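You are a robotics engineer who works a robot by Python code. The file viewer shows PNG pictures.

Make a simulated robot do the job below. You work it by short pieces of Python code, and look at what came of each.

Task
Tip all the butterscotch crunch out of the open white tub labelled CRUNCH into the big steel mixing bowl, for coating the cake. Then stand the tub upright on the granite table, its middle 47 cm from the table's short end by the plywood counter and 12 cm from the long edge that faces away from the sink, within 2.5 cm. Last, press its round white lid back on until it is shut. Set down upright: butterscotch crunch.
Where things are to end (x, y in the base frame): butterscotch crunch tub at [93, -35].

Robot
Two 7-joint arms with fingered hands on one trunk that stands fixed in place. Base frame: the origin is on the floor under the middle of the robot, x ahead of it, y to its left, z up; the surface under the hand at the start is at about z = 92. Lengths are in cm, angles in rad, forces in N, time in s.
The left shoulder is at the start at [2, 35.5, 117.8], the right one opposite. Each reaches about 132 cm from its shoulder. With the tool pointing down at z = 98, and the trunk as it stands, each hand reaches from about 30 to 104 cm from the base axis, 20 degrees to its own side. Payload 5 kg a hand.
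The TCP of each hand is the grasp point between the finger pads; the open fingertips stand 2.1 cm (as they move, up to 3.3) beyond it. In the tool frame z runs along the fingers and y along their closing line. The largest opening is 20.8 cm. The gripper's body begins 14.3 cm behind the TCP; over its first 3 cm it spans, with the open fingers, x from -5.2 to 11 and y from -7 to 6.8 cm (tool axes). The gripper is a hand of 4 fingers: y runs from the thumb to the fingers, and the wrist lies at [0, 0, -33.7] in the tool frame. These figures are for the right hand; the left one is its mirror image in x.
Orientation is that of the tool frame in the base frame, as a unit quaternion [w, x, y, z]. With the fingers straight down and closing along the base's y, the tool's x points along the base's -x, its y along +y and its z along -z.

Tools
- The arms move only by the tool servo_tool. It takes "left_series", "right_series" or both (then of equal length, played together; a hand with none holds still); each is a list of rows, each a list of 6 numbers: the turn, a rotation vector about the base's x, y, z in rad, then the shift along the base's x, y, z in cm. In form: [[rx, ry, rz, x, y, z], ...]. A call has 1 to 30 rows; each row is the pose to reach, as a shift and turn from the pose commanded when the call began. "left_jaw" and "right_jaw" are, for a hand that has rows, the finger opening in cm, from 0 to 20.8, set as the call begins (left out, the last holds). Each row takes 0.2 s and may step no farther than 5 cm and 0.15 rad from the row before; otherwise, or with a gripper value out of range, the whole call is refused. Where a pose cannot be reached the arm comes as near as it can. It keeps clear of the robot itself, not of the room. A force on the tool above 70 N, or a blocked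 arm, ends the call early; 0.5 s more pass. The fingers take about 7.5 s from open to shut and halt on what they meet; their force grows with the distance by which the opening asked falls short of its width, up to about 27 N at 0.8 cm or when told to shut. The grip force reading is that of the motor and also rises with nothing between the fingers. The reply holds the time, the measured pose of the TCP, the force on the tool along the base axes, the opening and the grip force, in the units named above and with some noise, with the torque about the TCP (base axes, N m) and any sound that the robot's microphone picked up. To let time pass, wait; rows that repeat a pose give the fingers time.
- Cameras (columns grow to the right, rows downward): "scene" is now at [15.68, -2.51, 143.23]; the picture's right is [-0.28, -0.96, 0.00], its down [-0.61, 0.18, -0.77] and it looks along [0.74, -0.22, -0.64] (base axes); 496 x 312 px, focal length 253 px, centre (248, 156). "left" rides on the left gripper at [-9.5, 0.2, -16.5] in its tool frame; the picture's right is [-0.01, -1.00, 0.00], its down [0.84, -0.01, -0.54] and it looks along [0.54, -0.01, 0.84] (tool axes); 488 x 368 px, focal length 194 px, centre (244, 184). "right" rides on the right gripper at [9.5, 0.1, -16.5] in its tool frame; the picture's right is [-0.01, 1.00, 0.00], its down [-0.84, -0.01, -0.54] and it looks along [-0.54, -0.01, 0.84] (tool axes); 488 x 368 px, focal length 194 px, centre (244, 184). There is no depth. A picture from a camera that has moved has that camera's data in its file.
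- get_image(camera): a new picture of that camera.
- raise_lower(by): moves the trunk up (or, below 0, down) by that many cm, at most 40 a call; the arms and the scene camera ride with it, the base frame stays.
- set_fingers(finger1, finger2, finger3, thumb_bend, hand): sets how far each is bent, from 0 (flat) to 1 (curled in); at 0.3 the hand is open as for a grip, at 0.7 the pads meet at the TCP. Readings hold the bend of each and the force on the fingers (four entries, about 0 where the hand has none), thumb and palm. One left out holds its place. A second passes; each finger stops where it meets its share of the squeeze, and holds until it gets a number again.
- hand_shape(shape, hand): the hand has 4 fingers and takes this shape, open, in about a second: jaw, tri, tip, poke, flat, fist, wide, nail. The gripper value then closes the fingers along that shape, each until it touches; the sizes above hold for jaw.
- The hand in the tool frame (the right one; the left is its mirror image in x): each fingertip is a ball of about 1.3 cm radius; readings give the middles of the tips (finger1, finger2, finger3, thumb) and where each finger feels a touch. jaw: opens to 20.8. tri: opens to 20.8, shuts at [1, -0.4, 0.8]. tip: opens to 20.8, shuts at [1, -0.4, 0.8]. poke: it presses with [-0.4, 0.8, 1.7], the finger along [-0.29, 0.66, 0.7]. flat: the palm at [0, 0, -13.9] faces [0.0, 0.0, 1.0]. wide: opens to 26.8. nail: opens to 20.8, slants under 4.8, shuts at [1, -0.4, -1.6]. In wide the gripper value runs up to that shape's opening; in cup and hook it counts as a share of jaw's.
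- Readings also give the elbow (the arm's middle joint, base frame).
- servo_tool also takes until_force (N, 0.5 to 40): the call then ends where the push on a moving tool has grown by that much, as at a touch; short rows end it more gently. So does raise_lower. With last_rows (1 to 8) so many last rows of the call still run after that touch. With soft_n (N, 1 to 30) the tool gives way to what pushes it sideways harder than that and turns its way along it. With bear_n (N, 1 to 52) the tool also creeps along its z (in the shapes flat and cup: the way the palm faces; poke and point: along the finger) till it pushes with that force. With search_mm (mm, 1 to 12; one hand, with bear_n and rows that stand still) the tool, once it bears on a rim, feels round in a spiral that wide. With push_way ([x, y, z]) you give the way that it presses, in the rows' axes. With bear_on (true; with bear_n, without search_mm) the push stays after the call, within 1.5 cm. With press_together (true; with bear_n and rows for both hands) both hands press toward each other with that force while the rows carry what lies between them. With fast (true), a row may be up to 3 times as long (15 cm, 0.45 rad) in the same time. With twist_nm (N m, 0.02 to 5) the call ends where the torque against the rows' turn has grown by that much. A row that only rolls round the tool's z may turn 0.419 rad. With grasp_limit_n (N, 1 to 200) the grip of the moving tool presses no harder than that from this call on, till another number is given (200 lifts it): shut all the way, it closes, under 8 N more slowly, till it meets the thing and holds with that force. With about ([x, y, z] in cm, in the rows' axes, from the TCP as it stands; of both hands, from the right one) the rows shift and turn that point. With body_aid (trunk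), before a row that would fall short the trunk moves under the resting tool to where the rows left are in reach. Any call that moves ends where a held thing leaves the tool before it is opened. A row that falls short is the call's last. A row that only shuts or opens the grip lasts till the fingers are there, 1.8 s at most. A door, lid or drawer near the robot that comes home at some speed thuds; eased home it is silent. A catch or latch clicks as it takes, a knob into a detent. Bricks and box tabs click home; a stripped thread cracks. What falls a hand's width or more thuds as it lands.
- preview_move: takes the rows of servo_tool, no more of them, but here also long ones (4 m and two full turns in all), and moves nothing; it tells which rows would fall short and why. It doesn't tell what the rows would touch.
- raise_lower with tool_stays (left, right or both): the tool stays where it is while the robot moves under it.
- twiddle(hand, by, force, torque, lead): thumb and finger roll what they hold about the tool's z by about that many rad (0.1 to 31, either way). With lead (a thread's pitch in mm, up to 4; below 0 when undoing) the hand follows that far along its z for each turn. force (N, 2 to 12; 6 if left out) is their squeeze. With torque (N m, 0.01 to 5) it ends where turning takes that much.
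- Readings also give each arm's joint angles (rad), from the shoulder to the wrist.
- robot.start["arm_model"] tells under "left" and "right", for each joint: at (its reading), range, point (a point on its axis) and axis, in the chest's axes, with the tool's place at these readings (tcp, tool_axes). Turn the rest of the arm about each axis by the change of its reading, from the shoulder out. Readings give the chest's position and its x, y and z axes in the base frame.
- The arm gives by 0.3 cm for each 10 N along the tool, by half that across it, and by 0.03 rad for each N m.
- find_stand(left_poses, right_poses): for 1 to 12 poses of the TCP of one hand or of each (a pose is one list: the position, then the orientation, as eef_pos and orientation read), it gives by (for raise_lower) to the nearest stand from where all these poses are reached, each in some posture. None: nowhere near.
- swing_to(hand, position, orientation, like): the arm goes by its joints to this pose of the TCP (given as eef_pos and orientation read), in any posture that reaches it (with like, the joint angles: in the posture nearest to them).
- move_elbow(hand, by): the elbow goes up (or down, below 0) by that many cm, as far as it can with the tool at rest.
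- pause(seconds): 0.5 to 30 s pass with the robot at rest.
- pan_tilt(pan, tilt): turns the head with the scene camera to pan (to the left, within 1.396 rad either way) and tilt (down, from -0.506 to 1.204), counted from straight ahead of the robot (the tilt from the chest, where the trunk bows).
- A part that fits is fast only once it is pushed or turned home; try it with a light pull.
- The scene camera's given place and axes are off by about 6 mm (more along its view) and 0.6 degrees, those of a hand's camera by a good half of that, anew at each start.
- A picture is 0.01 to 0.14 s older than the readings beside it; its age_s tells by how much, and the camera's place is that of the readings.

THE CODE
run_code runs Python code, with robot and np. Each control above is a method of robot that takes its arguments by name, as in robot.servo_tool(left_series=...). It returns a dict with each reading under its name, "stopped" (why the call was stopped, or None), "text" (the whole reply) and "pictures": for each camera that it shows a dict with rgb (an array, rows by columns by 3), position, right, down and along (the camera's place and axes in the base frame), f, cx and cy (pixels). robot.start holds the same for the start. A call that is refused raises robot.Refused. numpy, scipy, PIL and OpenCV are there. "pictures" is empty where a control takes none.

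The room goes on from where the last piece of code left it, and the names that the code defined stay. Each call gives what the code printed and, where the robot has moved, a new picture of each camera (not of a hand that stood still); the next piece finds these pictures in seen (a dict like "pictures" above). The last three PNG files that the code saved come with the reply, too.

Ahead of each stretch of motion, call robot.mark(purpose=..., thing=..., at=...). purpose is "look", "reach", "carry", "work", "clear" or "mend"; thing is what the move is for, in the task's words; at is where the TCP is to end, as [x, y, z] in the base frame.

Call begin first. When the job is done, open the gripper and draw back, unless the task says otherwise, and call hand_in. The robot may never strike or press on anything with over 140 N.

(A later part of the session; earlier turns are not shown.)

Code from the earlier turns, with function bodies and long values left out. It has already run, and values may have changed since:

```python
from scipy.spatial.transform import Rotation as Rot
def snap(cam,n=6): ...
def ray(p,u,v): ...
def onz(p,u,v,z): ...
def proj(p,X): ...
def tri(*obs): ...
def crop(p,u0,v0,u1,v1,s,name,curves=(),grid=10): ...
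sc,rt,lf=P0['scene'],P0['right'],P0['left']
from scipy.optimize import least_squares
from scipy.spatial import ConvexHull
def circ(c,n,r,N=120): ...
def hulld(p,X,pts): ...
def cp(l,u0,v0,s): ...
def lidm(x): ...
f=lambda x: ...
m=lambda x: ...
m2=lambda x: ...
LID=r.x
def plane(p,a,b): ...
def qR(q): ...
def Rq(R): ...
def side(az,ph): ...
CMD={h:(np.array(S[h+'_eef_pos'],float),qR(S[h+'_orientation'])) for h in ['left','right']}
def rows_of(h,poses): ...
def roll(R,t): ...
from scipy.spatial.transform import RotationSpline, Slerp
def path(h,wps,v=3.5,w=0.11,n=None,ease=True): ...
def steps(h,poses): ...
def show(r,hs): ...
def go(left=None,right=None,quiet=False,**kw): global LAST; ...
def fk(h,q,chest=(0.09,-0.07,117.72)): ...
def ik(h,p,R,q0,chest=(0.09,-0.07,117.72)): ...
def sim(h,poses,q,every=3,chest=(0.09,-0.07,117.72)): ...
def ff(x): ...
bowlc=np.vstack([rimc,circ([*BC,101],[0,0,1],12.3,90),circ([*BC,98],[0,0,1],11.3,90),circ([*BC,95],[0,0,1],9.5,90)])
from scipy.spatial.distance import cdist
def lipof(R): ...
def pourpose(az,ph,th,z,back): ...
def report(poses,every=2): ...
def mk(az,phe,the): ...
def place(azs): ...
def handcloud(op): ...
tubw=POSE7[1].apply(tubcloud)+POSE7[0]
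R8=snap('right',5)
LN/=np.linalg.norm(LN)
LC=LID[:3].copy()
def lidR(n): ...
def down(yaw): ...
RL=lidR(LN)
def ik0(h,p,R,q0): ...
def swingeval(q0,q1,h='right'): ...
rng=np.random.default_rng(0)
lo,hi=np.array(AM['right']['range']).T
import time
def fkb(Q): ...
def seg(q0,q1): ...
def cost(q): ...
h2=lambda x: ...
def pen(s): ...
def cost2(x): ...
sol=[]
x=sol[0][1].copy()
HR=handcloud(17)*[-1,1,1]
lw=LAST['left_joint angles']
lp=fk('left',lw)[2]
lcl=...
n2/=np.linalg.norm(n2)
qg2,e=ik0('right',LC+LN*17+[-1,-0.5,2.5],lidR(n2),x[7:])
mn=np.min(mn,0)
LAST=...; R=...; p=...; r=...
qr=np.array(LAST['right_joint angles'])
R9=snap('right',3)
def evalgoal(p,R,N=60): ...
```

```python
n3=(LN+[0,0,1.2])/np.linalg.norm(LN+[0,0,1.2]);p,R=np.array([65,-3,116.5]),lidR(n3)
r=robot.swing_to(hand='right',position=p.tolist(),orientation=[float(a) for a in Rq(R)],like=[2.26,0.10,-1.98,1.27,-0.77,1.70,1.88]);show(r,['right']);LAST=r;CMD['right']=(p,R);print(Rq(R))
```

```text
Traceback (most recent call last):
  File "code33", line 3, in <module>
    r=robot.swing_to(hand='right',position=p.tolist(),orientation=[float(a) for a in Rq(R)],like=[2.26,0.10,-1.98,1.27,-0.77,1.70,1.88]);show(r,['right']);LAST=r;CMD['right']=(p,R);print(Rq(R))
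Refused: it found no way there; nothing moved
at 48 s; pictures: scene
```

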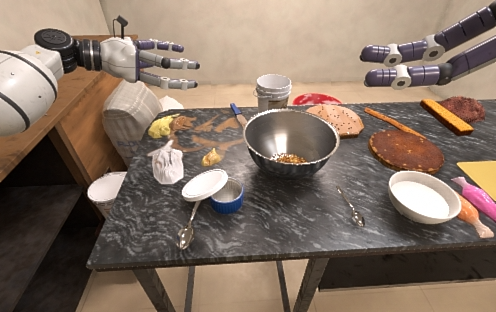

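```python
def pl(p,R): return [float(a) for a in list(p)+Rq(R)]
tests={'pre':(np.array([65,-3,116.5]),lidR(n3)),'pre2':(LC+LN*10,RL),'grasp':(LC+LN*0.8,RL),'graspB':(LC+LN*0.8,roll(RL,180)),'tgt':(np.array([93.9,-35,109]),down(0)),'mid':(np.array([60,-20,125.]),down(30))}
for k,(p,R) in tests.items():
    print(k,'|',robot.find_stand(right_poses=[pl(p,R)])['text'],'|',robot.preview_move(right_series=rows_of('right',[(p,R)]))['text'].split('\n')[0])
qg=np.array([2.26,0.10,-1.98,1.27,-0.77,1.70,1.88]);s=seg(qr,qg)
for i in range(2,17,2):
    p,R=s['T'][i],Rot.from_matrix(s['R'][i])
    print(i,np.round(qr+(qg-qr)*i/16,2),np.round(p),np.round(s['R'][i][:,2],2),np.round(s['W'][i]),np.round(s['E'][i]),robot.preview_move(right_series=rows_of('right',[(p,R)]))['text'].split('\n')[0])
```

```text
pre | by: 0.0 | every row is in reach
pre2 | by: 0.0 | every row is in reach
grasp | by: 0.0 | every row is in reach
graspB | by: 0.0 | right hand would fall short: row 1 (row 1: joint 4 at its end (1 is at the shoulder); short by 43.7 cm and 2.269 rad; another posture of the arm reaches the last pose; with body_aid the robot looks for a place from which the rows are in reach)
tgt | by: None | every row is in reach
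mid | by: 0.0 | every row is in reach
2 [ 0.81  2.03 -0.53  2.2   0.46  0.85  1.29] [ 46. -38. 141.] [0.36 0.93 0.06] [ 34. -69. 140.] [-11. -82. 135.] every row is in reach
4 [ 1.02  1.76 -0.74  2.07  0.29  0.97  1.38] [ 48. -40. 139.] [0.2  0.97 0.16] [ 42. -73. 134.] [ -2. -86. 124.] every row is in reach
6 [ 1.22  1.48 -0.95  1.94  0.11  1.09  1.46] [ 52. -36. 135.] [-0.    0.99  0.15] [ 52. -70. 130.] [ 10. -86. 117.] every row is in reach
8 [ 1.43  1.2  -1.15  1.8  -0.07  1.21  1.54] [ 55. -27. 131.] [-0.22  0.97  0.02] [ 63. -60. 130.] [ 24. -82. 116.] every row is in reach
10 [ 1.64  0.93 -1.36  1.67 -0.24  1.34  1.63] [ 57. -16. 126.] [-0.41  0.88 -0.23] [ 71. -46. 133.] [ 35. -74. 121.] every row is in reach
12 [ 1.85  0.65 -1.57  1.54 -0.42  1.46  1.71] [ 58.  -7. 120.] [-0.5   0.66 -0.56] [ 75. -30. 139.] [ 43. -64. 129.] every row is in reach
14 [ 2.05  0.38 -1.77  1.4  -0.59  1.58  1.8 ] [ 60.  -3. 115.] [-0.4   0.31 -0.86] [ 74. -13. 144.] [ 46. -51. 140.] every row is in reach
16 [ 2.26  0.1  -1.98  1.27 -0.77  1.7   1.88] [ 65.  -3. 116.] [-0.14 -0.12 -0.98] [ 70.   1. 149.] [ 42. -37. 149.] every row is in reach
at 48 s; pictures: scene
```

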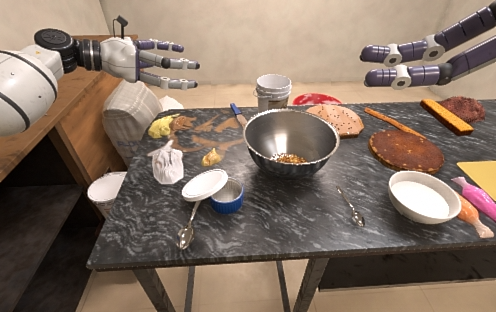

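```python
CMD['right']=(np.array(LAST['right_eef_pos']),qR(LAST['right_orientation']))
PRE=LC+LN*11
Rm=Slerp([0,1],Rot.concatenate([CMD['right'][1],RL]))
f1=path('right',[([60,-10,121],Rm(0.65)),(PRE,RL)],v=3.5,w=0.1);print(steps('right',f1))
print(robot.preview_move(right_series=rows_of('right',f1))['text'])
rest=[(LC+LN*0.8,RL),(LC+LN*8+[0,0,5],RL),([80,-20,116],down(20)),([93.9,-35,113],down(0)),([93.9,-35,107],down(0))]
print(robot.preview_move(right_series=rows_of('right',f1+rest))['text'])
q=sim('right',f1,qr,2)
print([round(float(cdist(R.apply(HR)+p,bowlc).min()),1) for p,R in f1])
for yaw in (-30,0,30,60):
  print(yaw,[robot.find_stand(right_poses=[pl([xx,-35,zz],down(yaw))])['text'] for xx,zz in((93.9,109),(93.9,113),(90,109),(85,109))])
```

```text
(22, np.float64(2.9), 0.101)
every row is in reach
right fingertips at the last pose, as now bent (base frame): [[58.6, 4.1, 105.6], [62.7, 7.4, 103.1], [75.1, -7.5, 103.1], [71.1, -10.9, 105.6]]
every row is in reach
right fingertips at the last pose, as now bent (base frame): [[91.2, -25.3, 106.1], [97.0, -25.3, 106.1], [97.0, -44.8, 106.1], [91.2, -44.8, 106.1]]
0 [ 46.1 -29.4 138.5] [ 0.56  2.33 -0.28  2.32  0.63  0.75  1.23] 0.0 [-13. -73. 149.]
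2 [ 48.  -26.5 136.9] [ 0.37  2.41 -0.12  2.23  0.57  0.83  1.25] 0.0 [ -8. -70. 154.]
4 [ 50.3 -23.2 134.7] [0.19 2.52 0.03 2.12 0.5  0.91 1.28] 0.0 [ -2. -65. 159.]
6 [ 52.5 -20.1 132.1] [0.02 2.52 0.24 2.02 0.29 0.95 1.46] 0.0 [  5. -65. 160.]
8 [ 54.7 -17.1 129.2] [-0.18  2.52  0.48  1.91  0.05  1.01  1.64] 0.0 [ 13. -64. 159.]
10 [ 56.9 -14.2 126.1] [-0.42  2.52  0.77  1.8  -0.23  1.13  1.85] 0.0 [ 22. -63. 156.]
12 [ 58.9 -11.4 122.7] [-0.81  2.52  1.24  1.68 -0.61  1.37  2.12] 0.01 [ 34. -63. 147.]
14 [ 61.   -8.7 119.2] [-1.1   2.52  1.57  1.68 -0.86  1.52  2.24] 4.33 [ 41. -62. 137.]
16 [ 63.   -6.2 115. ] [-1.1   2.52  1.51  1.73 -0.9   1.49  2.18] 9.77 [ 41. -62. 137.]
18 [ 65.   -3.8 110.3] [-1.1   2.52  1.44  1.77 -0.95  1.45  2.13] 15.36 [ 41. -62. 137.]
20 [ 66.6  -1.9 106.1] [-1.1   2.52  1.39  1.81 -1.01  1.42  2.08] 20.26 [ 41. -63. 137.]
21 [ 66.9  -1.5 105.2] [-1.1   2.52  1.38  1.82 -1.02  1.41  2.07] 21.29 [ 41. -63. 137.]
[24.2, 23.5, 22.4, 21.3, 20.2, 19.1, 18.1, 17.0, 16.0, 15.0, 14.0, 13.1, 12.1, 11.1, 9.7, 8.3, 6.9, 5.7, 4.6, 3.8, 3.8, 4.0]
-30 ['by: None', 'by: None', 'by: 0.0', 'by: 0.0']
0 ['by: None', 'by: None', 'by: 0.0', 'by: 0.0']
30 ['by: None', 'by: None', 'by: 0.0', 'by: 0.0']
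60 ['by: None', 'by: None', 'by: 0.0', 'by: 0.0']
at 48 s; pictures: scene
```

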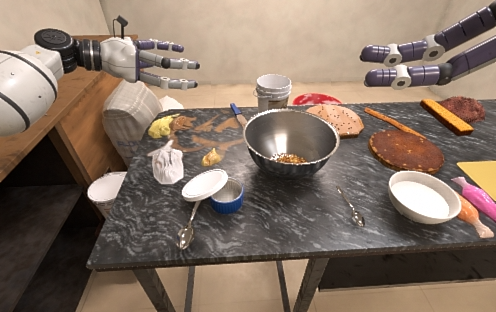

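```python
print(robot.preview_move(right_series=rows_of('right',f1[:9]))['text'])
r=go(right=f1[:9])
t=robot.preview_move(right_series=rows_of('right',f1[9:]+rest))['text'];print(t)
if not r['stopped'] and r['right_elbow'][2]>112 and 'every row' in t and r['right_joint angles'][1]<1.5:
    r=go(right=f1[9:])
```

```text
every row is in reach
right fingertips at the last pose, as now bent (base frame): [[49.5, -10.1, 134.2], [55.1, -9.1, 135.4], [60.3, -23.0, 122.8], [54.8, -24.0, 121.6]]
t 49.9 stopped None
right {'eef_pos': [55.12, -17.08, 129.19], 'orientation': [0.064, -0.12, 0.924, 0.359], 'contact_force': [-0.7, 0.1, -0.2], 'moment': [0.02, -0.07, -0.03], 'gripper_width': 16.81, 'finger_force': 0.0, 'shape': 'jaw', 'bend': [0.37, 0.37, 0.37, 0.38], 'finger forces': [0.0, 0.0, 0.0, 0.0, 0.1, 0.0], 'fingertips': [[2.92, 9.74, 0.81], [-2.89, 9.79, 0.82], [-2.86, -9.84, 0.86], [2.89, -9.81, 0.82]], 'joint angles': [-0.194, 2.529, 0.473, 1.89, 0.058, 1.031, 1.628], 'elbow': [13.44, -63.59, 159.14]}
right joints allow a turn about the tool's z of [1.396, -5.411]
chest position [0.09, 0.03, 117.92]
right hand would fall short: row 6, 7, 8, 9, 10, 11, 12, 13, 14, 15, 16, 17, 18 (row 6: joint 2 at its end (1 is at the shoulder); short by 2.6 cm and 0.105 rad; another posture of the arm reaches the last pose; with body_aid the robot looks for a place from which the rows are in reach)
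right fingertips at the last pose, as now bent (base frame): [[91.2, -25.3, 106.1], [97.0, -25.3, 106.1], [97.0, -44.8, 106.1], [91.2, -44.8, 106.1]]
at 50 s; pictures: scene, right
```

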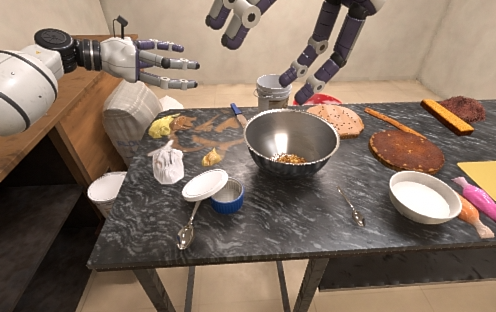

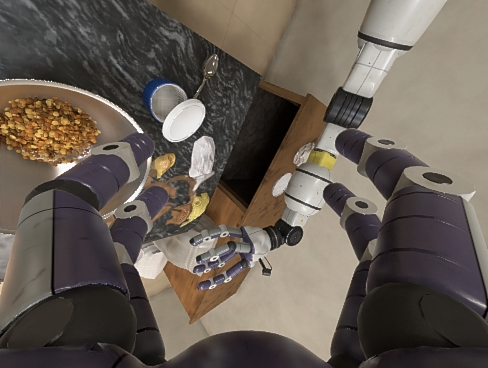

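```python
R10=snap('right',4);qr=np.array(LAST['right_joint angles'])
E0=np.array([2.09,-86.65,117.9]);p0,R0=CMD['right'];z0=R0.apply([0,0,1])
def via(dirv,rad,aim):
    W=E0+rad*np.array(dirv)/np.linalg.norm(dirv);z=np.array(aim)-W;z/=np.linalg.norm(z)
    ax=np.cross(z0,z);R=Rot.from_rotvec(ax/np.linalg.norm(ax)*np.arccos(z0@z))*R0
    return W+33.7*z,R
okl=[]
for dirv in [(43,44,36),(43,44,27),(43,38,20),(43,34,30)]:
  for rad in (56,52,49,47,45):
    V=via(dirv,rad,[55,-17,129])
    g=path('right',[V,([60,-10,121],Rm(0.65)),(PRE,RL)],n=30)
    t=robot.preview_move(right_series=rows_of('right',g))['text'].split('\n')[0]
    print(dirv,rad,np.round(V[0]),steps('right',g),t[:110])
    if 'every' in t: okl.append((dirv,rad,g))
print();evalgoal(np.array([65,-3,116.5]),lidR(n3))
```

```text
(43, 44, 36) 56 [ 51. -25. 133.] (30, np.float64(2.46), 0.115) right hand would fall short: row 21, 22, 23, 24, 25, 26, 27, 28, 29, 30 (row 21: joint 2 at its end (1 is at t
(43, 44, 36) 52 [ 49. -27. 133.] (30, np.float64(2.62), 0.124) right hand would fall short: row 21, 22, 23, 24, 25, 26, 27, 28, 29, 30 (row 21: joint 2 at its end (1 is at t
(43, 44, 36) 49 [ 48. -29. 133.] (30, np.float64(2.76), 0.13) right hand would fall short: row 22, 23, 24, 25, 26, 27, 28, 29, 30 (row 22: joint 2 at its end (1 is at the s
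(43, 44, 36) 47 [ 47. -30. 133.] (30, np.float64(2.98), 0.134) right hand would fall short: row 22, 23, 24, 25, 26, 27, 28, 29, 30 (row 22: joint 2 at its end (1 is at the s
(43, 44, 36) 45 [ 46. -31. 133.] (30, np.float64(3.2), 0.138) right hand would fall short: row 22, 23, 24, 25, 26, 27, 28, 29, 30 (row 22: joint 2 at its end (1 is at the s
(43, 44, 27) 56 [ 53. -21. 131.] (30, np.float64(2.8), 0.126) right hand would fall short: row 22, 23, 24, 25, 26, 27, 28, 29, 30 (row 22: joint 2 at its end (1 is at the s
(43, 44, 27) 52 [ 51. -24. 131.] (30, np.float64(2.92), 0.135) right hand would fall short: row 22, 23, 24, 25, 26, 27, 28, 29, 30 (row 22: joint 2 at its end (1 is at the s
(43, 44, 27) 49 [ 50. -26. 131.] (30, np.float64(3.01), 0.141) right hand would fall short: row 22, 23, 24, 25, 26, 27, 28, 29, 30 (row 22: joint 2 at its end (1 is at the s
(43, 44, 27) 47 [ 49. -27. 131.] (30, np.float64(3.06), 0.144) right hand would fall short: row 22, 23, 24, 25, 26, 27, 28, 29, 30 (row 22: joint 2 at its end (1 is at the s
(43, 44, 27) 45 [ 48. -29. 131.] (30, np.float64(3.11), 0.148) right hand would fall short: row 23, 24, 25, 26, 27, 28, 29, 30 (row 23: joint 2 at its end (1 is at the shoul
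(43, 38, 20) 56 [ 54. -21. 130.] (30, np.float64(2.97), 0.133) right hand would fall short: row 22, 23, 24, 25, 26, 27, 28, 29, 30 (row 22: joint 2 at its end (1 is at the s
(43, 38, 20) 52 [ 52. -24. 130.] (30, np.float64(3.08), 0.141) right hand would fall short: row 22, 23, 24, 25, 26, 27, 28, 29, 30 (row 22: joint 2 at its end (1 is at the s
(43, 38, 20) 49 [ 51. -26. 130.] (30, np.float64(3.15), 0.146) right hand would fall short: row 23, 24, 25, 26, 27, 28, 29, 30 (row 23: joint 2 at its end (1 is at the shoul
(43, 38, 20) 47 [ 50. -27. 130.] (30, np.float64(3.19), 0.149) right hand would fall short: row 23, 24, 25, 26, 27, 28, 29, 30 (row 23: joint 2 at its end (1 is at the shoul
(43, 38, 20) 45 [ 49. -29. 130.] (30, np.float64(3.24), 0.152) right hand would fall short: row 23, 24, 25, 26, 27, 28, 29, 30 (row 23: joint 2 at its end (1 is at the shoul
(43, 34, 30) 56 [ 51. -27. 133.] (30, np.float64(2.41), 0.112) right hand would fall short: row 21, 22, 23, 24, 25, 26, 27, 28, 29, 30 (row 21: joint 2 at its end (1 is at t
(43, 34, 30) 52 [ 50. -29. 133.] (30, np.float64(2.69), 0.121) right hand would fall short: row 21, 22, 23, 24, 25, 26, 27, 28, 29, 30 (row 21: joint 2 at its end (1 is at t
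(43, 34, 30) 49 [ 49. -30. 133.] (30, np.float64(2.97), 0.128) right hand would fall short: row 22, 23, 24, 25, 26, 27, 28, 29, 30 (row 22: joint 2 at its end (1 is at the s
(43, 34, 30) 47 [ 48. -31. 133.] (30, np.float64(3.17), 0.132) right hand would fall short: row 22, 23, 24, 25, 26, 27, 28, 29, 30 (row 22: joint 2 at its end (1 is at the s
(43, 34, 30) 45 [ 47. -32. 133.] (30, np.float64(3.38), 0.136) right hand would fall short: row 22, 23, 24, 25, 26, 27, 28, 29, 30 (row 22: joint 2 at its end (1 is at the s

[ 1.94  0.15 -1.46  1.27 -1.17  2.    2.09] {'dev': 40.0, 'L': 108.3, 'rot': 2.4, 'sink': 4.1} [  0.4  11.2  15.3 102.2] Emin 109 Wmin 127
[ 2.06  0.15 -1.65  1.27 -1.02  1.88  2.02] {'dev': 39.7, 'L': 106.7, 'rot': 2.6, 'sink': 2.4} [  0.6  12.3  15.3 103.9] Emin 110 Wmin 126
[ 2.43 -0.01 -2.27  1.27 -0.5   1.58  1.71] {'dev': 39.0, 'L': 112.2, 'rot': 3.1, 'sink': 2.6} [  3.4  13.6  15.3 106.1] Emin 112 Wmin 122
[ 1.98  0.15 -1.52  1.26  2.03 -1.96 -1.07] {'dev': 78.4, 'L': 218.8, 'rot': 5.1, 'sink': 6.5} [  2.6   0.3   0.4 100.4] Emin 109 Wmin 127
[ 2.13  0.14 -1.77  1.26  2.21 -1.82 -1.16] {'dev': 76.4, 'L': 215.0, 'rot': 5.0, 'sink': 5.4} [  4.    0.4   0.2 101.4] Emin 111 Wmin 126
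[ 2.34  0.06 -2.1   1.26  2.48 -1.65 -1.33] {'dev': 73.4, 'L': 211.6, 'rot': 4.9, 'sink': 5.9} [  5.4   0.3   0.3 101.3] Emin 112 Wmin 124
[ 2.49 -0.07 -2.4   1.26  2.76 -1.54 -1.52] {'dev': 71.4, 'L': 211.1, 'rot': 4.9, 'sink': 8.8} [ 5.6  0.2  0.2 98.9] Emin 112 Wmin 121
at 50 s; pictures: scene
```

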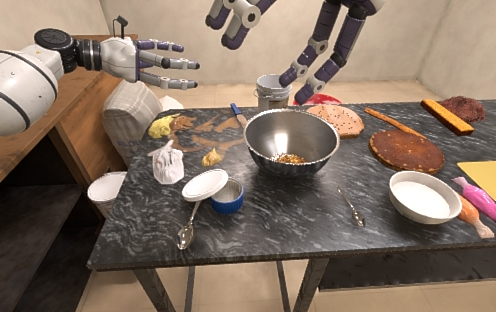

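```python
def selfmotion(q,p,R,ztar,verbose=True):
    k=0
    while fk('right',q)[2][3][2]>ztar and k<200:
        T,RR,E,W=fkb(np.vstack([q,q+1e-4*np.eye(7)]))
        J=np.c_[(T[1:]-T[0])/30,[Rot.from_matrix(a@np.linalg.inv(RR[0])).as_rotvec() for a in RR[1:]]].T/1e-4
        nv=np.linalg.svd(J)[2][-1];dz=(E[1:,2]-E[0,2])@nv
        q,e=ik('right',p,R,q-np.sign(dz)*nv*0.08);k+=1
        if verbose and k%4==0: print('   ',np.round(q,2),np.round(fk('right',q)[2][3]),round(e,2))
    return q
qq=qr.copy();qq[1]=np.pi/2;pts=fk('right',qq)[2];print('E0',pts[3],'fore',np.linalg.norm(pts[5]-pts[3]))
V=via((43,42,33),47.15,[56,-17,129]);print(V[0])
g0=path('right',[V],v=3.5,w=0.11);print(steps('right',g0))
q=sim('right',g0,qr,3);q=selfmotion(q,*V,111);print(np.round(q,2),fk('right',q)[2][3])
save=CMD['right'];CMD['right']=V
Rm2=Slerp([0,1],Rot.concatenate([V[1],RL]))
g1=path('right',[([60,-9,120],Rm2(0.6)),(PRE,RL)],v=3.5,w=0.1);CMD['right']=save
q=sim('right',g1,q,2)
print([round(float(cdist(R.apply(HR)+p,bowlc).min()),1) for p,R in g0+g1])
```

```text
E0 [  5.66042113 -86.56173583 118.73734458] fore 47.19918937618805
[ 48.44048129 -29.66099971 132.59951692]
(9, np.float64(2.04), 0.1)
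0 [ 54.4 -17.7 129.4] [-0.15  2.49  0.45  1.94  0.05  0.98  1.63] 0.0 [ 12. -65. 158.]
3 [ 52.  -22.5 130.7] [0.07 2.27 0.29 2.14 0.01 0.77 1.62] 0.0 [  3. -74. 151.]
6 [ 49.4 -27.8 132.1] [ 0.49  2.06 -0.08  2.33 -0.05  0.57  1.6 ] 0.0 [ -6. -81. 140.]
8 [ 48.4 -29.7 132.6] [ 0.69  2.02 -0.28  2.38 -0.03  0.51  1.55] 0.0 [ -9. -82. 137.]
    [ 0.76  1.93 -0.29  2.38 -0.24  0.52  1.76] [ -7. -84. 133.] 0.0
    [ 0.86  1.84 -0.34  2.38 -0.44  0.56  1.96] [ -5. -85. 128.] 0.0
    [ 1.02  1.75 -0.45  2.38 -0.61  0.61  2.11] [ -3. -86. 124.] 0.0
    [ 1.24  1.7  -0.64  2.38 -0.7   0.65  2.2 ] [ -1. -86. 122.] 0.0
    [ 1.47  1.67 -0.84  2.38 -0.75  0.68  2.25] [  0. -87. 120.] 0.0
    [ 1.7   1.65 -1.06  2.38 -0.78  0.7   2.28] [  1. -87. 119.] 0.0
    [ 1.93  1.65 -1.28  2.38 -0.81  0.71  2.31] [  1. -87. 119.] 0.0
    [ 2.16  1.64 -1.5   2.38 -0.82  0.73  2.33] [  2. -87. 118.] 0.0
    [ 2.39  1.64 -1.72  2.38 -0.84  0.74  2.34] [  2. -87. 117.] 0.0
    [ 2.62  1.65 -1.94  2.38 -0.86  0.75  2.36] [  3. -87. 117.] 0.0
    [ 2.85  1.66 -2.16  2.38 -0.88  0.77  2.38] [  4. -87. 116.] 0.0
    [ 2.92  1.66 -2.23  2.38 -0.89  0.78  2.39] [  4. -87. 116.] 0.0
    [ 2.92  1.66 -2.23  2.38 -0.89  0.78  2.39] [  4. -87. 116.] 0.0
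    [ 2.92  1.66 -2.23  2.38 -0.89  0.78  2.39] [  4. -87. 116.] 0.0
    [ 2.92  1.66 -2.23  2.38 -0.89  0.78  2.39] [  4. -87. 116.] 0.0
    [ 2.92  1.66 -2.23  2.38 -0.89  0.78  2.39] [  4. -87. 116.] 0.0
    [ 2.92  1.66 -2.23  2.38 -0.89  0.78  2.39] [  4. -87. 116.] 0.0
    [ 2.92  1.66 -2.23  2.38 -0.89  0.78  2.39] [  4. -87. 116.] 0.0
    [ 2.92  1.66 -2.23  2.38 -0.89  0.78  2.39] [  4. -87. 116.] 0.0
    [ 2.92  1.66 -2.23  2.38 -0.89  0.78  2.39] [  4. -87. 116.] 0.0
    [ 2.92  1.66 -2.23  2.38 -0.89  0.78  2.39] [  4. -87. 116.] 0.0
    [ 2.92  1.66 -2.23  2.38 -0.89  0.78  2.39] [  4. -87. 116.] 0.0
    [ 2.92  1.66 -2.23  2.38 -0.89  0.78  2.39] [  4. -87. 116.] 0.0
    [ 2.92  1.66 -2.23  2.38 -0.89  0.78  2.39] [  4. -87. 116.] 0.0
    [ 2.92  1.66 -2.23  2.38 -0.89  0.78  2.39] [  4. -87. 116.] 0.0
    [ 2.92  1.66 -2.23  2.38 -0.89  0.78  2.39] [  4. -87. 116.] 0.0
    [ 2.92  1.66 -2.23  2.38 -0.89  0.78  2.39] [  4. -87. 116.] 0.0
    [ 2.92  1.66 -2.23  2.38 -0.89  0.78  2.39] [  4. -87. 116.] 0.0
    [ 2.92  1.66 -2.23  2.38 -0.89  0.78  2.39] [  4. -87. 116.] 0.0
    [ 2.92  1.66 -2.23  2.38 -0.89  0.78  2.39] [  4. -87. 116.] 0.0
    [ 2.92  1.66 -2.23  2.38 -0.89  0.78  2.39] [  4. -87. 116.] 0.0
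    [ 2.92  1.66 -2.23  2.38 -0.89  0.78  2.39] [  4. -87. 116.] 0.0
    [ 2.92  1.66 -2.23  2.38 -0.89  0.78  2.39] [  4. -87. 116.] 0.0
    [ 2.92  1.66 -2.23  2.38 -0.89  0.78  2.39] [  4. -87. 116.] 0.0
    [ 2.92  1.66 -2.23  2.38 -0.89  0.78  2.39] [  4. -87. 116.] 0.0
    [ 2.92  1.66 -2.23  2.38 -0.89  0.78  2.39] [  4. -87. 116.] 0.0
    [ 2.92  1.66 -2.23  2.38 -0.89  0.78  2.39] [  4. -87. 116.] 0.0
    [ 2.92  1.66 -2.23  2.38 -0.89  0.78  2.39] [  4. -87. 116.] 0.0
    [ 2.92  1.66 -2.23  2.38 -0.89  0.78  2.39] [  4. -87. 116.] 0.0
    [ 2.92  1.66 -2.23  2.38 -0.89  0.78  2.39] [  4. -87. 116.] 0.0
    [ 2.92  1.66 -2.23  2.38 -0.89  0.78  2.39] [  4. -87. 116.] 0.0
    [ 2.92  1.66 -2.23  2.38 -0.89  0.78  2.39] [  4. -87. 116.] 0.0
    [ 2.92  1.66 -2.23  2.38 -0.89  0.78  2.39] [  4. -87. 116.] 0.0
    [ 2.92  1.66 -2.23  2.38 -0.89  0.78  2.39] [  4. -87. 116.] 0.0
    [ 2.92  1.66 -2.23  2.38 -0.89  0.78  2.39] [  4. -87. 116.] 0.0
    [ 2.92  1.66 -2.23  2.38 -0.89  0.78  2.39] [  4. -87. 116.] 0.0
    [ 2.92  1.66 -2.23  2.38 -0.89  0.78  2.39] [  4. -87. 116.] 0.0
    [ 2.92  1.66 -2.23  2.38 -0.89  0.78  2.39] [  4. -87. 116.] 0.0
    [ 2.92  1.66 -2.23  2.38 -0.89  0.78  2.39] [  4. -87. 116.] 0.0
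    [ 2.92  1.66 -2.23  2.38 -0.89  0.78  2.39] [  4. -87. 116.] 0.0
[ 2.92  1.66 -2.23  2.38 -0.89  0.78  2.39] [  3.90888408 -86.61753645 115.5473603 ]
0 [ 48.8 -28.8 132.4] [ 2.91  1.61 -2.24  2.36 -0.87  0.77  2.37] 0.0 [  4. -87. 118.]
2 [ 50.7 -24.9 131. ] [ 2.85  1.39 -2.24  2.28 -0.75  0.78  2.27] 0.0 [  8. -85. 129.]
4 [ 52.9 -20.6 129.1] [ 2.75  1.16 -2.2   2.17 -0.65  0.83  2.18] 0.0 [ 13. -81. 138.]
6 [ 55.  -16.7 126.7] [ 2.67  0.95 -2.16  2.05 -0.59  0.92  2.11] 0.0 [ 19. -75. 145.]
8 [ 57.1 -13.2 124.1] [ 2.59  0.76 -2.14  1.92 -0.55  1.04  2.06] 0.0 [ 24. -68. 150.]
10 [ 59.2 -10.1 121.2] [ 2.51  0.58 -2.12  1.77 -0.54  1.16  2.01] 0.0 [ 30. -61. 152.]
12 [ 61.2  -7.5 118.1] [ 2.44  0.41 -2.12  1.62 -0.53  1.3   1.95] 0.0 [ 35. -53. 153.]
14 [ 63.1  -5.1 114.3] [ 2.36  0.23 -2.14  1.45 -0.55  1.45  1.89] 0.0 [ 39. -44. 152.]
16 [ 65.   -3.1 110. ] [ 2.26  0.06 -2.17  1.26 -0.57  1.6   1.83] 0.0 [ 43. -36. 149.]
18 [ 66.6  -1.7 106. ] [ 2.17 -0.09 -2.21  1.08 -0.62  1.75  1.75] 0.0 [ 45. -28. 144.]
19 [ 66.9  -1.5 105.2] [ 2.15 -0.12 -2.22  1.04 -0.63  1.78  1.74] 0.0 [ 45. -26. 143.]
[16.0, 16.0, 16.0, 16.1, 16.4, 16.7, 17.0, 17.4, 17.5, 17.3, 16.8, 16.1, 15.4, 14.7, 14.0, 13.4, 12.7, 12.0, 11.3, 10.5, 9.7, 8.8, 7.8, 6.7, 5.6, 4.6, 3.9, 3.9, 4.0]
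at 50 s; pictures: none, as the robot has not moved
```

```python
def dik(q,poses,sub=2):
    out=[];q=q.copy()
    for p,R in poses:
        Rm_=R.as_matrix()
        for it in range(sub+1):
            T,RR,E,W=fkb(np.vstack([q,q+1e-4*np.eye(7)]));Ri=np.linalg.inv(RR[0]);D=RR[1:]@Ri
            J=np.c_[(T[1:]-T[0])/30,np.c_[D[:,2,1]-D[:,1,2],D[:,0,2]-D[:,2,0],D[:,1,0]-D[:,0,1]]/2].T/1e-4
            D=Rm_@Ri;e=np.r_[(p-T[0])/30,np.array([D[2,1]-D[1,2],D[0,2]-D[2,0],D[1,0]-D[0,1]])/2]
            q=q+J.T@np.linalg.solve(J@J.T+1e-4*np.eye(6),e)*(0.5 if it==0 else 1)
        out.append(q.copy())
    return np.array(out)
def via2(W,aim,fr):
    Rb=Slerp([0,1],Rot.concatenate([R0,RL]))(fr);zb=Rb.apply([0,0,1]);z=np.array(aim)-W;z/=np.linalg.norm(z)
    ax=np.cross(zb,z);return W+33.7*z,Rot.from_rotvec(ax/np.linalg.norm(ax)*np.arccos(zb@z))*Rb
cands=[];t0=time.time()
MID=(np.array([61.5,-7,118.5]),Rm2(0.66))
while time.time()-t0<35:
    W1=np.array([rng.uniform(28,45),rng.uniform(-68,-50),rng.uniform(122,142)])
    V1=via2(W1,[rng.uniform(45,60),-15,rng.uniform(122,134)],0.1)
    wp=[V1,MID]
    if rng.random()<0.6:
        W2=W1+np.array([rng.uniform(12,25),rng.uniform(-2,14),rng.uniform(-3,8)]);wp=[V1,via2(W2,[rng.uniform(52,62),-10,rng.uniform(120,128)],0.3),MID]
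    g=path('right',wp,n=30);Q=dik(qr,g);T,RR,E,W=fkb(Q)
    mar=min((Q[3:]-lo).min(),(hi-Q[3:]).min())
    if Q[-1,1]<1.2 and mar>0.1 and E[:,2].min()>112:
        P=[CMD['right']]+g;L=sum(np.linalg.norm(P[i+1][0]-P[i][0]) for i in range(30));ro=sum((P[i+1][1]*P[i][1].inv()).magnitude() for i in range(30))
        cands.append((L+12*ro,L,ro,mar,np.abs(np.diff(Q,axis=0)).max(),wp,g,Q))
cands.sort(key=lambda c:c[0]);print(len(cands))
for i,c in enumerate(cands[:22]):
    print(i,np.round(c[:5],2),[np.round(w[0]).tolist() for w in c[5][:-1]],np.round(c[5][0][0]-c[5][0][1].apply([0,0,33.7])),steps('right',c[6])[1:],round(fkb(c[7])[2][:,2].min()),robot.preview_move(right_series=rows_of('right',c[6]))['text'][:50].split('\n')[0])
```

```text
28
0 [73.33 49.19  2.01  0.16  0.47] [[42.0, -30.0, 126.0]] [ 36. -63. 129.] (np.float64(3.39), 0.141) 113 every row is in reach
1 [74.84 43.98  2.57  0.17  0.41] [[47.0, -29.0, 131.0]] [ 39. -61. 124.] (np.float64(3.19), 0.175) 112 every row is in reach
2 [75.12 47.13  2.33  0.16  0.51] [[50.0, -32.0, 132.0]] [ 37. -63. 131.] (np.float64(3.39), 0.161) 113 every row is in reach
3 [79.22 49.52  2.47  0.11  0.28] [[47.0, -33.0, 129.0], [56.0, -23.0, 126.0]] [ 33. -63. 128.] (np.float64(4.01), 0.152) 112 every row is in reach
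4 [80.02 53.14  2.24  0.12  0.34] [[44.0, -31.0, 124.0], [56.0, -26.0, 123.0]] [ 34. -63. 123.] (np.float64(3.86), 0.145) 112 every row is in reach
5 [81.9  48.22  2.81  0.17  0.32] [[49.0, -33.0, 128.0], [52.0, -24.0, 123.0]] [ 37. -64. 122.] (np.float64(3.91), 0.175) 112 every row is in reach
6 [81.95 51.55  2.53  0.21  0.71] [[49.0, -35.0, 129.0]] [ 43. -68. 122.] (np.float64(3.62), 0.173) 113 every row is in reach
7 [83.72 50.37  2.78  0.14  0.34] [[48.0, -34.0, 130.0], [54.0, -28.0, 127.0]] [ 35. -64. 124.] (np.float64(3.2), 0.181) 113 every row is in reach
8 [84.17 55.55  2.39  0.19  0.36] [[45.0, -35.0, 125.0], [57.0, -22.0, 122.0]] [ 35. -67. 122.] (np.float64(4.15), 0.157) 112 every row is in reach
9 [86.15 59.79  2.2   0.15  0.36] [[43.0, -35.0, 124.0], [56.0, -24.0, 126.0]] [ 32. -67. 125.] (np.float64(4.47), 0.149) 112 every row is in reach
10 [86.58 54.35  2.69  0.11  0.38] [[46.0, -31.0, 131.0], [54.0, -31.0, 124.0]] [ 35. -62. 125.] (np.float64(3.27), 0.178) 113 every row is in reach
11 [86.84 58.38  2.37  0.15  0.34] [[42.0, -34.0, 126.0], [54.0, -20.0, 126.0]] [ 33. -66. 127.] (np.float64(4.46), 0.161) 112 every row is in reach
12 [87.37 59.87  2.29  0.14  0.31] [[42.0, -33.0, 130.0], [56.0, -27.0, 128.0]] [ 32. -66. 129.] (np.float64(4.19), 0.145) 112 every row is in reach
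13 [88.05 59.32  2.39  0.17  0.36] [[44.0, -36.0, 131.0], [57.0, -23.0, 124.0]] [ 32. -67. 128.] (np.float64(4.36), 0.159) 114 every row is in reach
14 [88.17 60.63  2.3   0.11  0.36] [[39.0, -33.0, 132.0], [54.0, -21.0, 127.0]] [ 30. -66. 130.] (np.float64(4.4), 0.153) 113 every row is in reach
15 [88.77 58.19  2.55  0.11  0.29] [[44.0, -34.0, 131.0], [53.0, -30.0, 123.0]] [ 31. -65. 128.] (np.float64(3.8), 0.164) 113 every row is in reach
16 [89.25 61.1   2.35  0.17  0.32] [[44.0, -36.0, 128.0], [55.0, -29.0, 127.0]] [ 32. -68. 128.] (np.float64(4.33), 0.145) 113 every row is in reach
17 [90.16 63.17  2.25  0.14  0.29] [[42.0, -34.0, 127.0], [52.0, -33.0, 124.0]] [ 32. -66. 129.] (np.float64(3.97), 0.136) 112 every row is in reach
18 [90.19 56.48  2.81  0.11  0.37] [[47.0, -36.0, 128.0], [57.0, -27.0, 125.0]] [ 32. -66. 122.] (np.float64(3.71), 0.181) 114 every row is in reach
19 [90.45 60.55  2.49  0.14  0.19] [[46.0, -36.0, 128.0], [54.0, -34.0, 129.0]] [ 31. -66. 133.] (np.float64(3.85), 0.151) 113 every row is in reach
20 [90.93 57.11  2.82  0.11  0.32] [[47.0, -37.0, 126.0], [53.0, -25.0, 125.0]] [ 31. -67. 123.] (np.float64(4.39), 0.164) 116 every row is in reach
21 [91.36 65.15  2.18  0.15  0.36] [[40.0, -36.0, 130.0], [56.0, -26.0, 127.0]] [ 30. -68. 130.] (np.float64(4.62), 0.146) 113 every row is in reach
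at 50 s; pictures: scene
```

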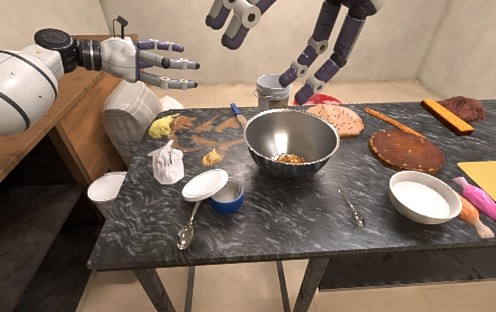

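```python
for k in (0,4):
    g=cands[k][6];save=CMD['right'];CMD['right']=g[-1];g2=path('right',[(PRE,RL)]+rest,v=3,w=0.1);CMD['right']=save
    Q=dik(qr,g+g2);T,RR,E,W=fkb(Q)
    for i in range(0,len(Q),3): print(i,np.round(T[i]),np.round(Q[i],2),np.round(W[i]),np.round(E[i]))
    print('clear',min(cdist(R.apply(HR)+p,bowlc).min() for p,R in g),robot.preview_move(right_series=rows_of('right',g[1::2]+[(PRE,RL)]+rest))['text'].split('\n')[0])
```

```text
0 [ 54. -18. 129.] [-0.16  2.48  0.45  1.95  0.06  0.98  1.62] [ 52. -42. 153.] [ 12. -66. 158.]
3 [ 49. -23. 129.] [0.01 2.13 0.3  2.16 0.04 0.84 1.56] [ 45. -52. 144.] [  5. -78. 146.]
6 [ 45. -27. 128.] [ 0.48  1.81 -0.17  2.29 -0.06  0.79  1.56] [ 39. -59. 135.] [  0. -85. 129.]
9 [ 43. -29. 127.] [ 0.82  1.87 -0.63  2.35  0.16  0.8   1.27] [ 36. -62. 130.] [ -5. -85. 129.]
12 [ 42. -29. 126.] [ 0.83  1.87 -0.69  2.36  0.18  0.8   1.21] [ 36. -62. 128.] [ -6. -85. 129.]
15 [ 43. -28. 125.] [ 0.76  1.82 -0.58  2.34  0.07  0.79  1.3 ] [ 37. -61. 129.] [ -3. -85. 128.]
18 [ 45. -26. 123.] [ 0.5   1.64 -0.19  2.3  -0.3   0.82  1.68] [ 41. -58. 132.] [  4. -87. 122.]
21 [ 48. -22. 122.] [ 1.13  1.26 -0.61  2.22 -0.79  1.08  2.19] [ 46. -52. 137.] [ 19. -84. 113.]
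24 [ 53. -17. 121.] [ 1.43  0.94 -0.81  2.05 -1.02  1.41  2.4 ] [ 53. -42. 144.] [ 34. -75. 116.]
27 [ 59. -10. 119.] [ 1.67  0.58 -1.04  1.75 -1.15  1.73  2.43] [ 62. -24. 150.] [ 46. -61. 124.]
30 [ 62.  -6. 118.] [ 1.75  0.39 -1.15  1.55 -1.19  1.87  2.37] [ 67. -14. 150.] [ 49. -52. 128.]
33 [ 66.  -3. 112.] [ 1.78  0.11 -1.32  1.18 -1.25  2.1   2.15] [ 75.   0. 145.] [ 52. -38. 129.]
36 [ 67.  -1. 106.] [ 1.73 -0.01 -1.43  1.04 -1.32  2.16  2.02] [ 78.   7. 136.] [ 52. -31. 127.]
39 [64. -4. 97.] [ 1.63  0.09 -1.46  1.26 -1.34  2.07  2.11] [ 75.   5. 127.] [ 53. -37. 121.]
42 [ 65.  -3. 102.] [ 1.69  0.05 -1.43  1.19 -1.31  2.13  2.1 ] [ 75.   6. 133.] [ 53. -35. 124.]
45 [ 67.  -3. 109.] [ 1.77  0.02 -1.4   1.05 -1.3   2.18  2.02] [ 77.   5. 141.] [ 52. -33. 129.]
48 [ 72.  -9. 114.] [ 1.82  0.18 -1.36  1.15 -1.36  2.08  2.06] [ 78.  -5. 147.] [ 51. -41. 131.]
51 [ 78. -18. 116.] [ 1.83  0.35 -1.33  1.21 -1.44  1.97  2.1 ] [ 79. -17. 150.] [ 49. -50. 131.]
54 [ 85. -25. 116.] [ 1.84  0.37 -1.36  1.03 -1.51  1.96  2.04] [ 85. -25. 149.] [ 49. -50. 131.]
57 [ 92. -33. 114.] [ 1.85  0.3  -1.42  0.68 -1.58  1.92  1.93] [ 92. -33. 148.] [ 50. -47. 132.]
60 [ 94. -35. 111.] [ 1.81  0.29 -1.43  0.62 -1.6   1.88  1.91] [ 94. -35. 144.] [ 50. -47. 130.]
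clear 7.127889556600621 every row is in reach
0 [ 54. -18. 129.] [-0.14  2.46  0.44  1.97  0.06  0.97  1.62] [ 51. -42. 152.] [ 11. -67. 157.]
3 [ 47. -25. 127.] [ 0.17  1.99  0.13  2.25 -0.03  0.78  1.56] [ 41. -55. 140.] [  2. -82. 139.]
6 [ 45. -29. 125.] [ 0.84  1.87 -0.68  2.37  0.12  0.72  1.25] [ 36. -62. 129.] [ -5. -85. 128.]
9 [ 44. -31. 124.] [ 0.96  1.9  -0.93  2.4   0.29  0.73  0.98] [ 34. -63. 123.] [ -8. -85. 127.]
12 [ 49. -29. 123.] [ 0.86  1.74 -0.76  2.32  0.09  0.64  1.16] [ 39. -62. 125.] [ -1. -86. 124.]
15 [ 57. -25. 123.] [ 0.89  1.41 -0.58  2.22 -0.63  0.68  1.82] [ 47. -57. 129.] [ 12. -86. 114.]
18 [ 59. -22. 122.] [ 1.13  1.24 -0.71  2.17 -0.96  0.86  2.13] [ 49. -52. 133.] [ 20. -83. 112.]
21 [ 60. -18. 121.] [ 1.36  1.04 -0.82  2.08 -1.12  1.13  2.3 ] [ 53. -45. 139.] [ 30. -78. 114.]
24 [ 61. -13. 120.] [ 1.56  0.81 -0.96  1.92 -1.17  1.42  2.38] [ 58. -36. 145.] [ 39. -70. 120.]
27 [ 61.  -9. 119.] [ 1.72  0.55 -1.11  1.7  -1.17  1.71  2.4 ] [ 63. -22. 150.] [ 47. -59. 126.]
30 [ 62.  -6. 118.] [ 1.77  0.4  -1.19  1.55 -1.16  1.84  2.36] [ 67. -14. 150.] [ 49. -52. 129.]
33 [ 66.  -3. 112.] [ 1.8   0.12 -1.36  1.18 -1.22  2.08  2.14] [ 75.   0. 145.] [ 52. -38. 130.]
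36 [ 67.  -1. 106.] [ 1.75 -0.01 -1.46  1.04 -1.29  2.14  2.01] [ 78.   7. 136.] [ 52. -31. 127.]
39 [64. -4. 97.] [ 1.65  0.09 -1.49  1.26 -1.31  2.05  2.11] [ 75.   5. 127.] [ 53. -37. 122.]
42 [ 65.  -3. 102.] [ 1.71  0.06 -1.47  1.19 -1.28  2.1   2.09] [ 75.   6. 133.] [ 53. -35. 125.]
45 [ 67.  -3. 109.] [ 1.79  0.02 -1.44  1.05 -1.27  2.16  2.02] [ 77.   5. 141.] [ 52. -33. 130.]
48 [ 72.  -9. 114.] [ 1.84  0.19 -1.4   1.15 -1.33  2.06  2.06] [ 78.  -5. 147.] [ 51. -41. 132.]
51 [ 78. -18. 116.] [ 1.85  0.35 -1.37  1.21 -1.41  1.95  2.09] [ 79. -17. 150.] [ 49. -50. 132.]
54 [ 85. -25. 116.] [ 1.86  0.37 -1.41  1.03 -1.47  1.94  2.04] [ 85. -25. 149.] [ 49. -51. 132.]
57 [ 92. -33. 114.] [ 1.86  0.3  -1.46  0.68 -1.55  1.91  1.93] [ 92. -33. 148.] [ 50. -47. 132.]
60 [ 94. -35. 111.] [ 1.82  0.29 -1.47  0.62 -1.57  1.87  1.91] [ 94. -35. 144.] [ 50. -47. 131.]
clear 6.957520193258856 every row is in reach
at 50 s; pictures: scene
```

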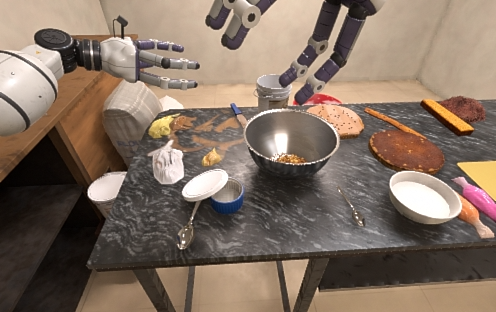

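```python
robot.mark(purpose='mend',thing='round white lid',at=MID[0].tolist())
r=go(right=cands[4][6])
g2=path('right',[(PRE,RL)],v=3,w=0.1)
t=robot.preview_move(right_series=rows_of('right',g2))['text'];print(t,steps('right',g2),min(cdist(R.apply(HR)+p,bowlc).min() for p,R in g2))
if not r['stopped'] and r['right_joint angles'][1]<1.2 and 'every row' in t:
    R11=snap('right',3)
    robot.mark(purpose='reach',thing='round white lid',at=(LC+LN*0.8).tolist())
    r=go(right=g2,right_jaw=15.5)
```

```text
t 56.6 stopped None
right {'eef_pos': [61.63, -7.08, 118.49], 'orientation': [-0.021, -0.243, 0.958, 0.148], 'contact_force': [-0.6, 0.4, -0.7], 'moment': [-0.05, -0.05, 0.01], 'gripper_width': 16.81, 'finger_force': 0.0, 'shape': 'jaw', 'bend': [0.37, 0.37, 0.37, 0.38], 'finger forces': [0.0, 0.0, 0.1, 0.1, 0.1, 0.1], 'fingertips': [[2.92, 9.74, 0.81], [-2.89, 9.74, 0.78], [-2.86, -9.84, 0.86], [2.89, -9.81, 0.82]], 'joint angles': [1.782, 0.45, -1.194, 1.595, -1.143, 1.794, 2.377], 'elbow': [48.08, -54.53, 129.18]}
right joints allow a turn about the tool's z of [0.698, -5.411]
chest position [0.1, 0.01, 117.96]
every row is in reach
right fingertips at the last pose, as now bent (base frame): [[58.6, 4.1, 105.6], [62.7, 7.4, 103.1], [75.1, -7.5, 103.1], [71.1, -10.9, 105.6]] (9, np.float64(2.17), 0.086) 3.7036151090888283
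t 58.9 stopped None
right {'eef_pos': [67.13, -1.51, 105.1], 'orientation': [-0.205, -0.33, 0.919, -0.072], 'contact_force': [0.3, 0.6, -0.6], 'moment': [-0.04, -0.02, 0.04], 'gripper_width': 15.46, 'finger_force': 0.0, 'shape': 'jaw', 'bend': [0.4, 0.4, 0.4, 0.4], 'finger forces': [0.0, 0.1, 0.0, 0.0, 0.0, 0.0], 'fingertips': [[2.91, 9.08, 0.78], [-2.87, 9.0, 0.69], [-2.9, -9.0, 0.75], [2.95, -9.07, 0.93]], 'joint angles': [1.995, -0.054, -1.946, 1.016, -0.88, 1.908, 1.861], 'elbow': [48.71, -29.39, 137.51]}
right joints allow a turn about the tool's z of [1.222, -4.887]
chest position [0.06, -0.02, 117.95]
at 59 s; pictures: scene, right
```

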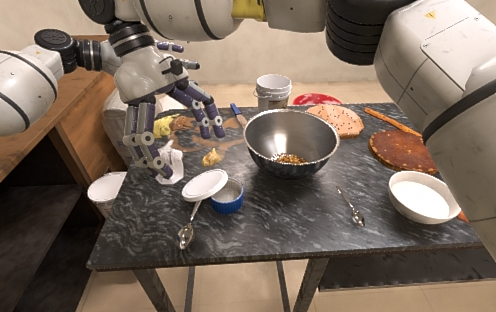

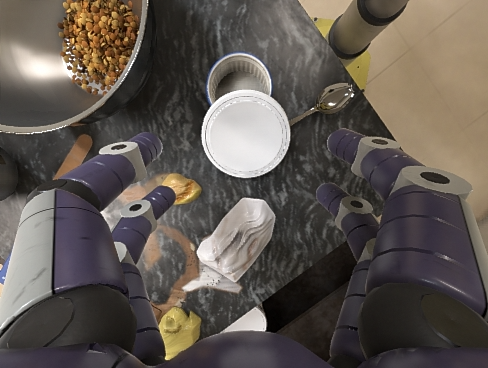

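```python
from scipy.ndimage import map_coordinates
R12=snap('right',5);S12=snap('scene',4);ST12=LAST
def edges(p,X,N=48,rad=4.,sign=-1,minc=25):
    U=proj(p,X);h=ConvexHull(U);V=U[h.vertices];V=np.vstack([V,V[:1]]);s=np.r_[0,np.cumsum(np.linalg.norm(np.diff(V,axis=0),axis=1))]
    g=p['rgb'].astype(float).min(2);out=[];c=V[:-1].mean(0);I=lambda t:np.array([np.interp(t%s[-1],s,V[:,0]),np.interp(t%s[-1],s,V[:,1])])
    for t in np.linspace(0,s[-1],N,endpoint=False):
        a=I(t);d=I(t+1.5)-I(t-1.5);nn=np.array([d[1],-d[0]]);nn/=np.linalg.norm(nn)
        if nn@(a-c)<0: nn=-nn
        k=np.arange(-rad,rad+.01,0.1);Pp=a+np.outer(k,nn);v=map_coordinates(g,[Pp[:,1]-.5,Pp[:,0]-.5],order=3,mode='nearest');dv=np.gradient(v,0.1)*sign;j=dv.argmax()
        if dv[j]>minc and 2<j<len(k)-3: out.append(Pp[j])
    return np.array(out)
def adj(p,e):
    Mx=np.array([p['right'],p['down'],p['along']],float).T;u,_,vt=np.linalg.svd(Mx);Mx=u@vt;M2=Mx@Rot.from_rotvec(e[:3]).as_matrix()
    q=dict(p);q['right'],q['down'],q['along']=M2.T;q['position']=np.array(p['position'])+Mx@e[3:];return q
views=[('s',sc),('s',S12),('l',lf),('r',rt),('r',R8),('r',R9),('r',R10),('r',R11),('r',R12)]
ED=[edges(p,lidm(LID),rad=6 if p is R12 else 4.5) for c,p in views]
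sig={'s':np.r_[[0.007]*3,0.35,0.35,0.6],'l':np.r_[[0.004]*3,0.2,0.2,0.35],'r':np.r_[[0.004]*3,0.2,0.2,0.35]};ix={'s':7,'l':13,'r':19}
def fl(x):
    X=lidm(x);o=[]
    for k,((c,p),e) in enumerate(zip(views,ED)): o.append(hulld(adj(p,x[ix[c]:ix[c]+6]),X,e+x[25+2*k:27+2*k])/0.5)
    return np.r_[np.concatenate(o),x[7:13]/sig['s'],x[13:19]/sig['l'],x[19:25]/sig['r'],x[25:]/0.5]
x0=np.r_[LID[:6],1.0,np.zeros(18+2*len(views))]
r=least_squares(fl,x0,loss='soft_l1',x_scale='jac');XL=r.x
print(np.round(XL[:7],2),'\n',np.round(XL[7:25].reshape(3,6),3),np.round(XL[25:],1),np.median(np.abs(r.fun)))
print('sd',np.round(np.sqrt(np.diag(np.linalg.inv(r.jac.T@r.jac)))[:7],2))
crop(adj(R12,XL[19:25]),185,40,325,190,7,'a.png',[(lidm(XL),(255,0,0))],grid=20)
crop(adj(R9,XL[19:25]),10,20,110,110,10,'b.png',[(lidm(XL)[::2],(255,0,0))],grid=20)
crop(adj(R10,XL[19:25]),135,70,225,150,11,'c.png',[(lidm(XL)[::2],(255,0,0))],grid=20)
```

```text
[63.42 -4.53 95.13  0.36  0.3   6.37  0.94] 
 [[-0.007  0.001 -0.002 -0.239 -0.346 -0.388]
 [ 0.003  0.    -0.001 -0.009 -0.111 -0.077]
 [ 0.001 -0.003 -0.    -0.14  -0.179 -0.049]] [ 0.1  0.  -0.   0.   0.  -0.1 -0.  -0.4 -0.5  0.5  0.3 -0.1 -0.1  0.
 -0.  -0.3  0.1  0.1] 0.23900205439433364
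sd [0.2  0.11 0.16 0.01 0.01 0.03 0.09]
at 59 s; pictures: a.png, b.png, c.png
```

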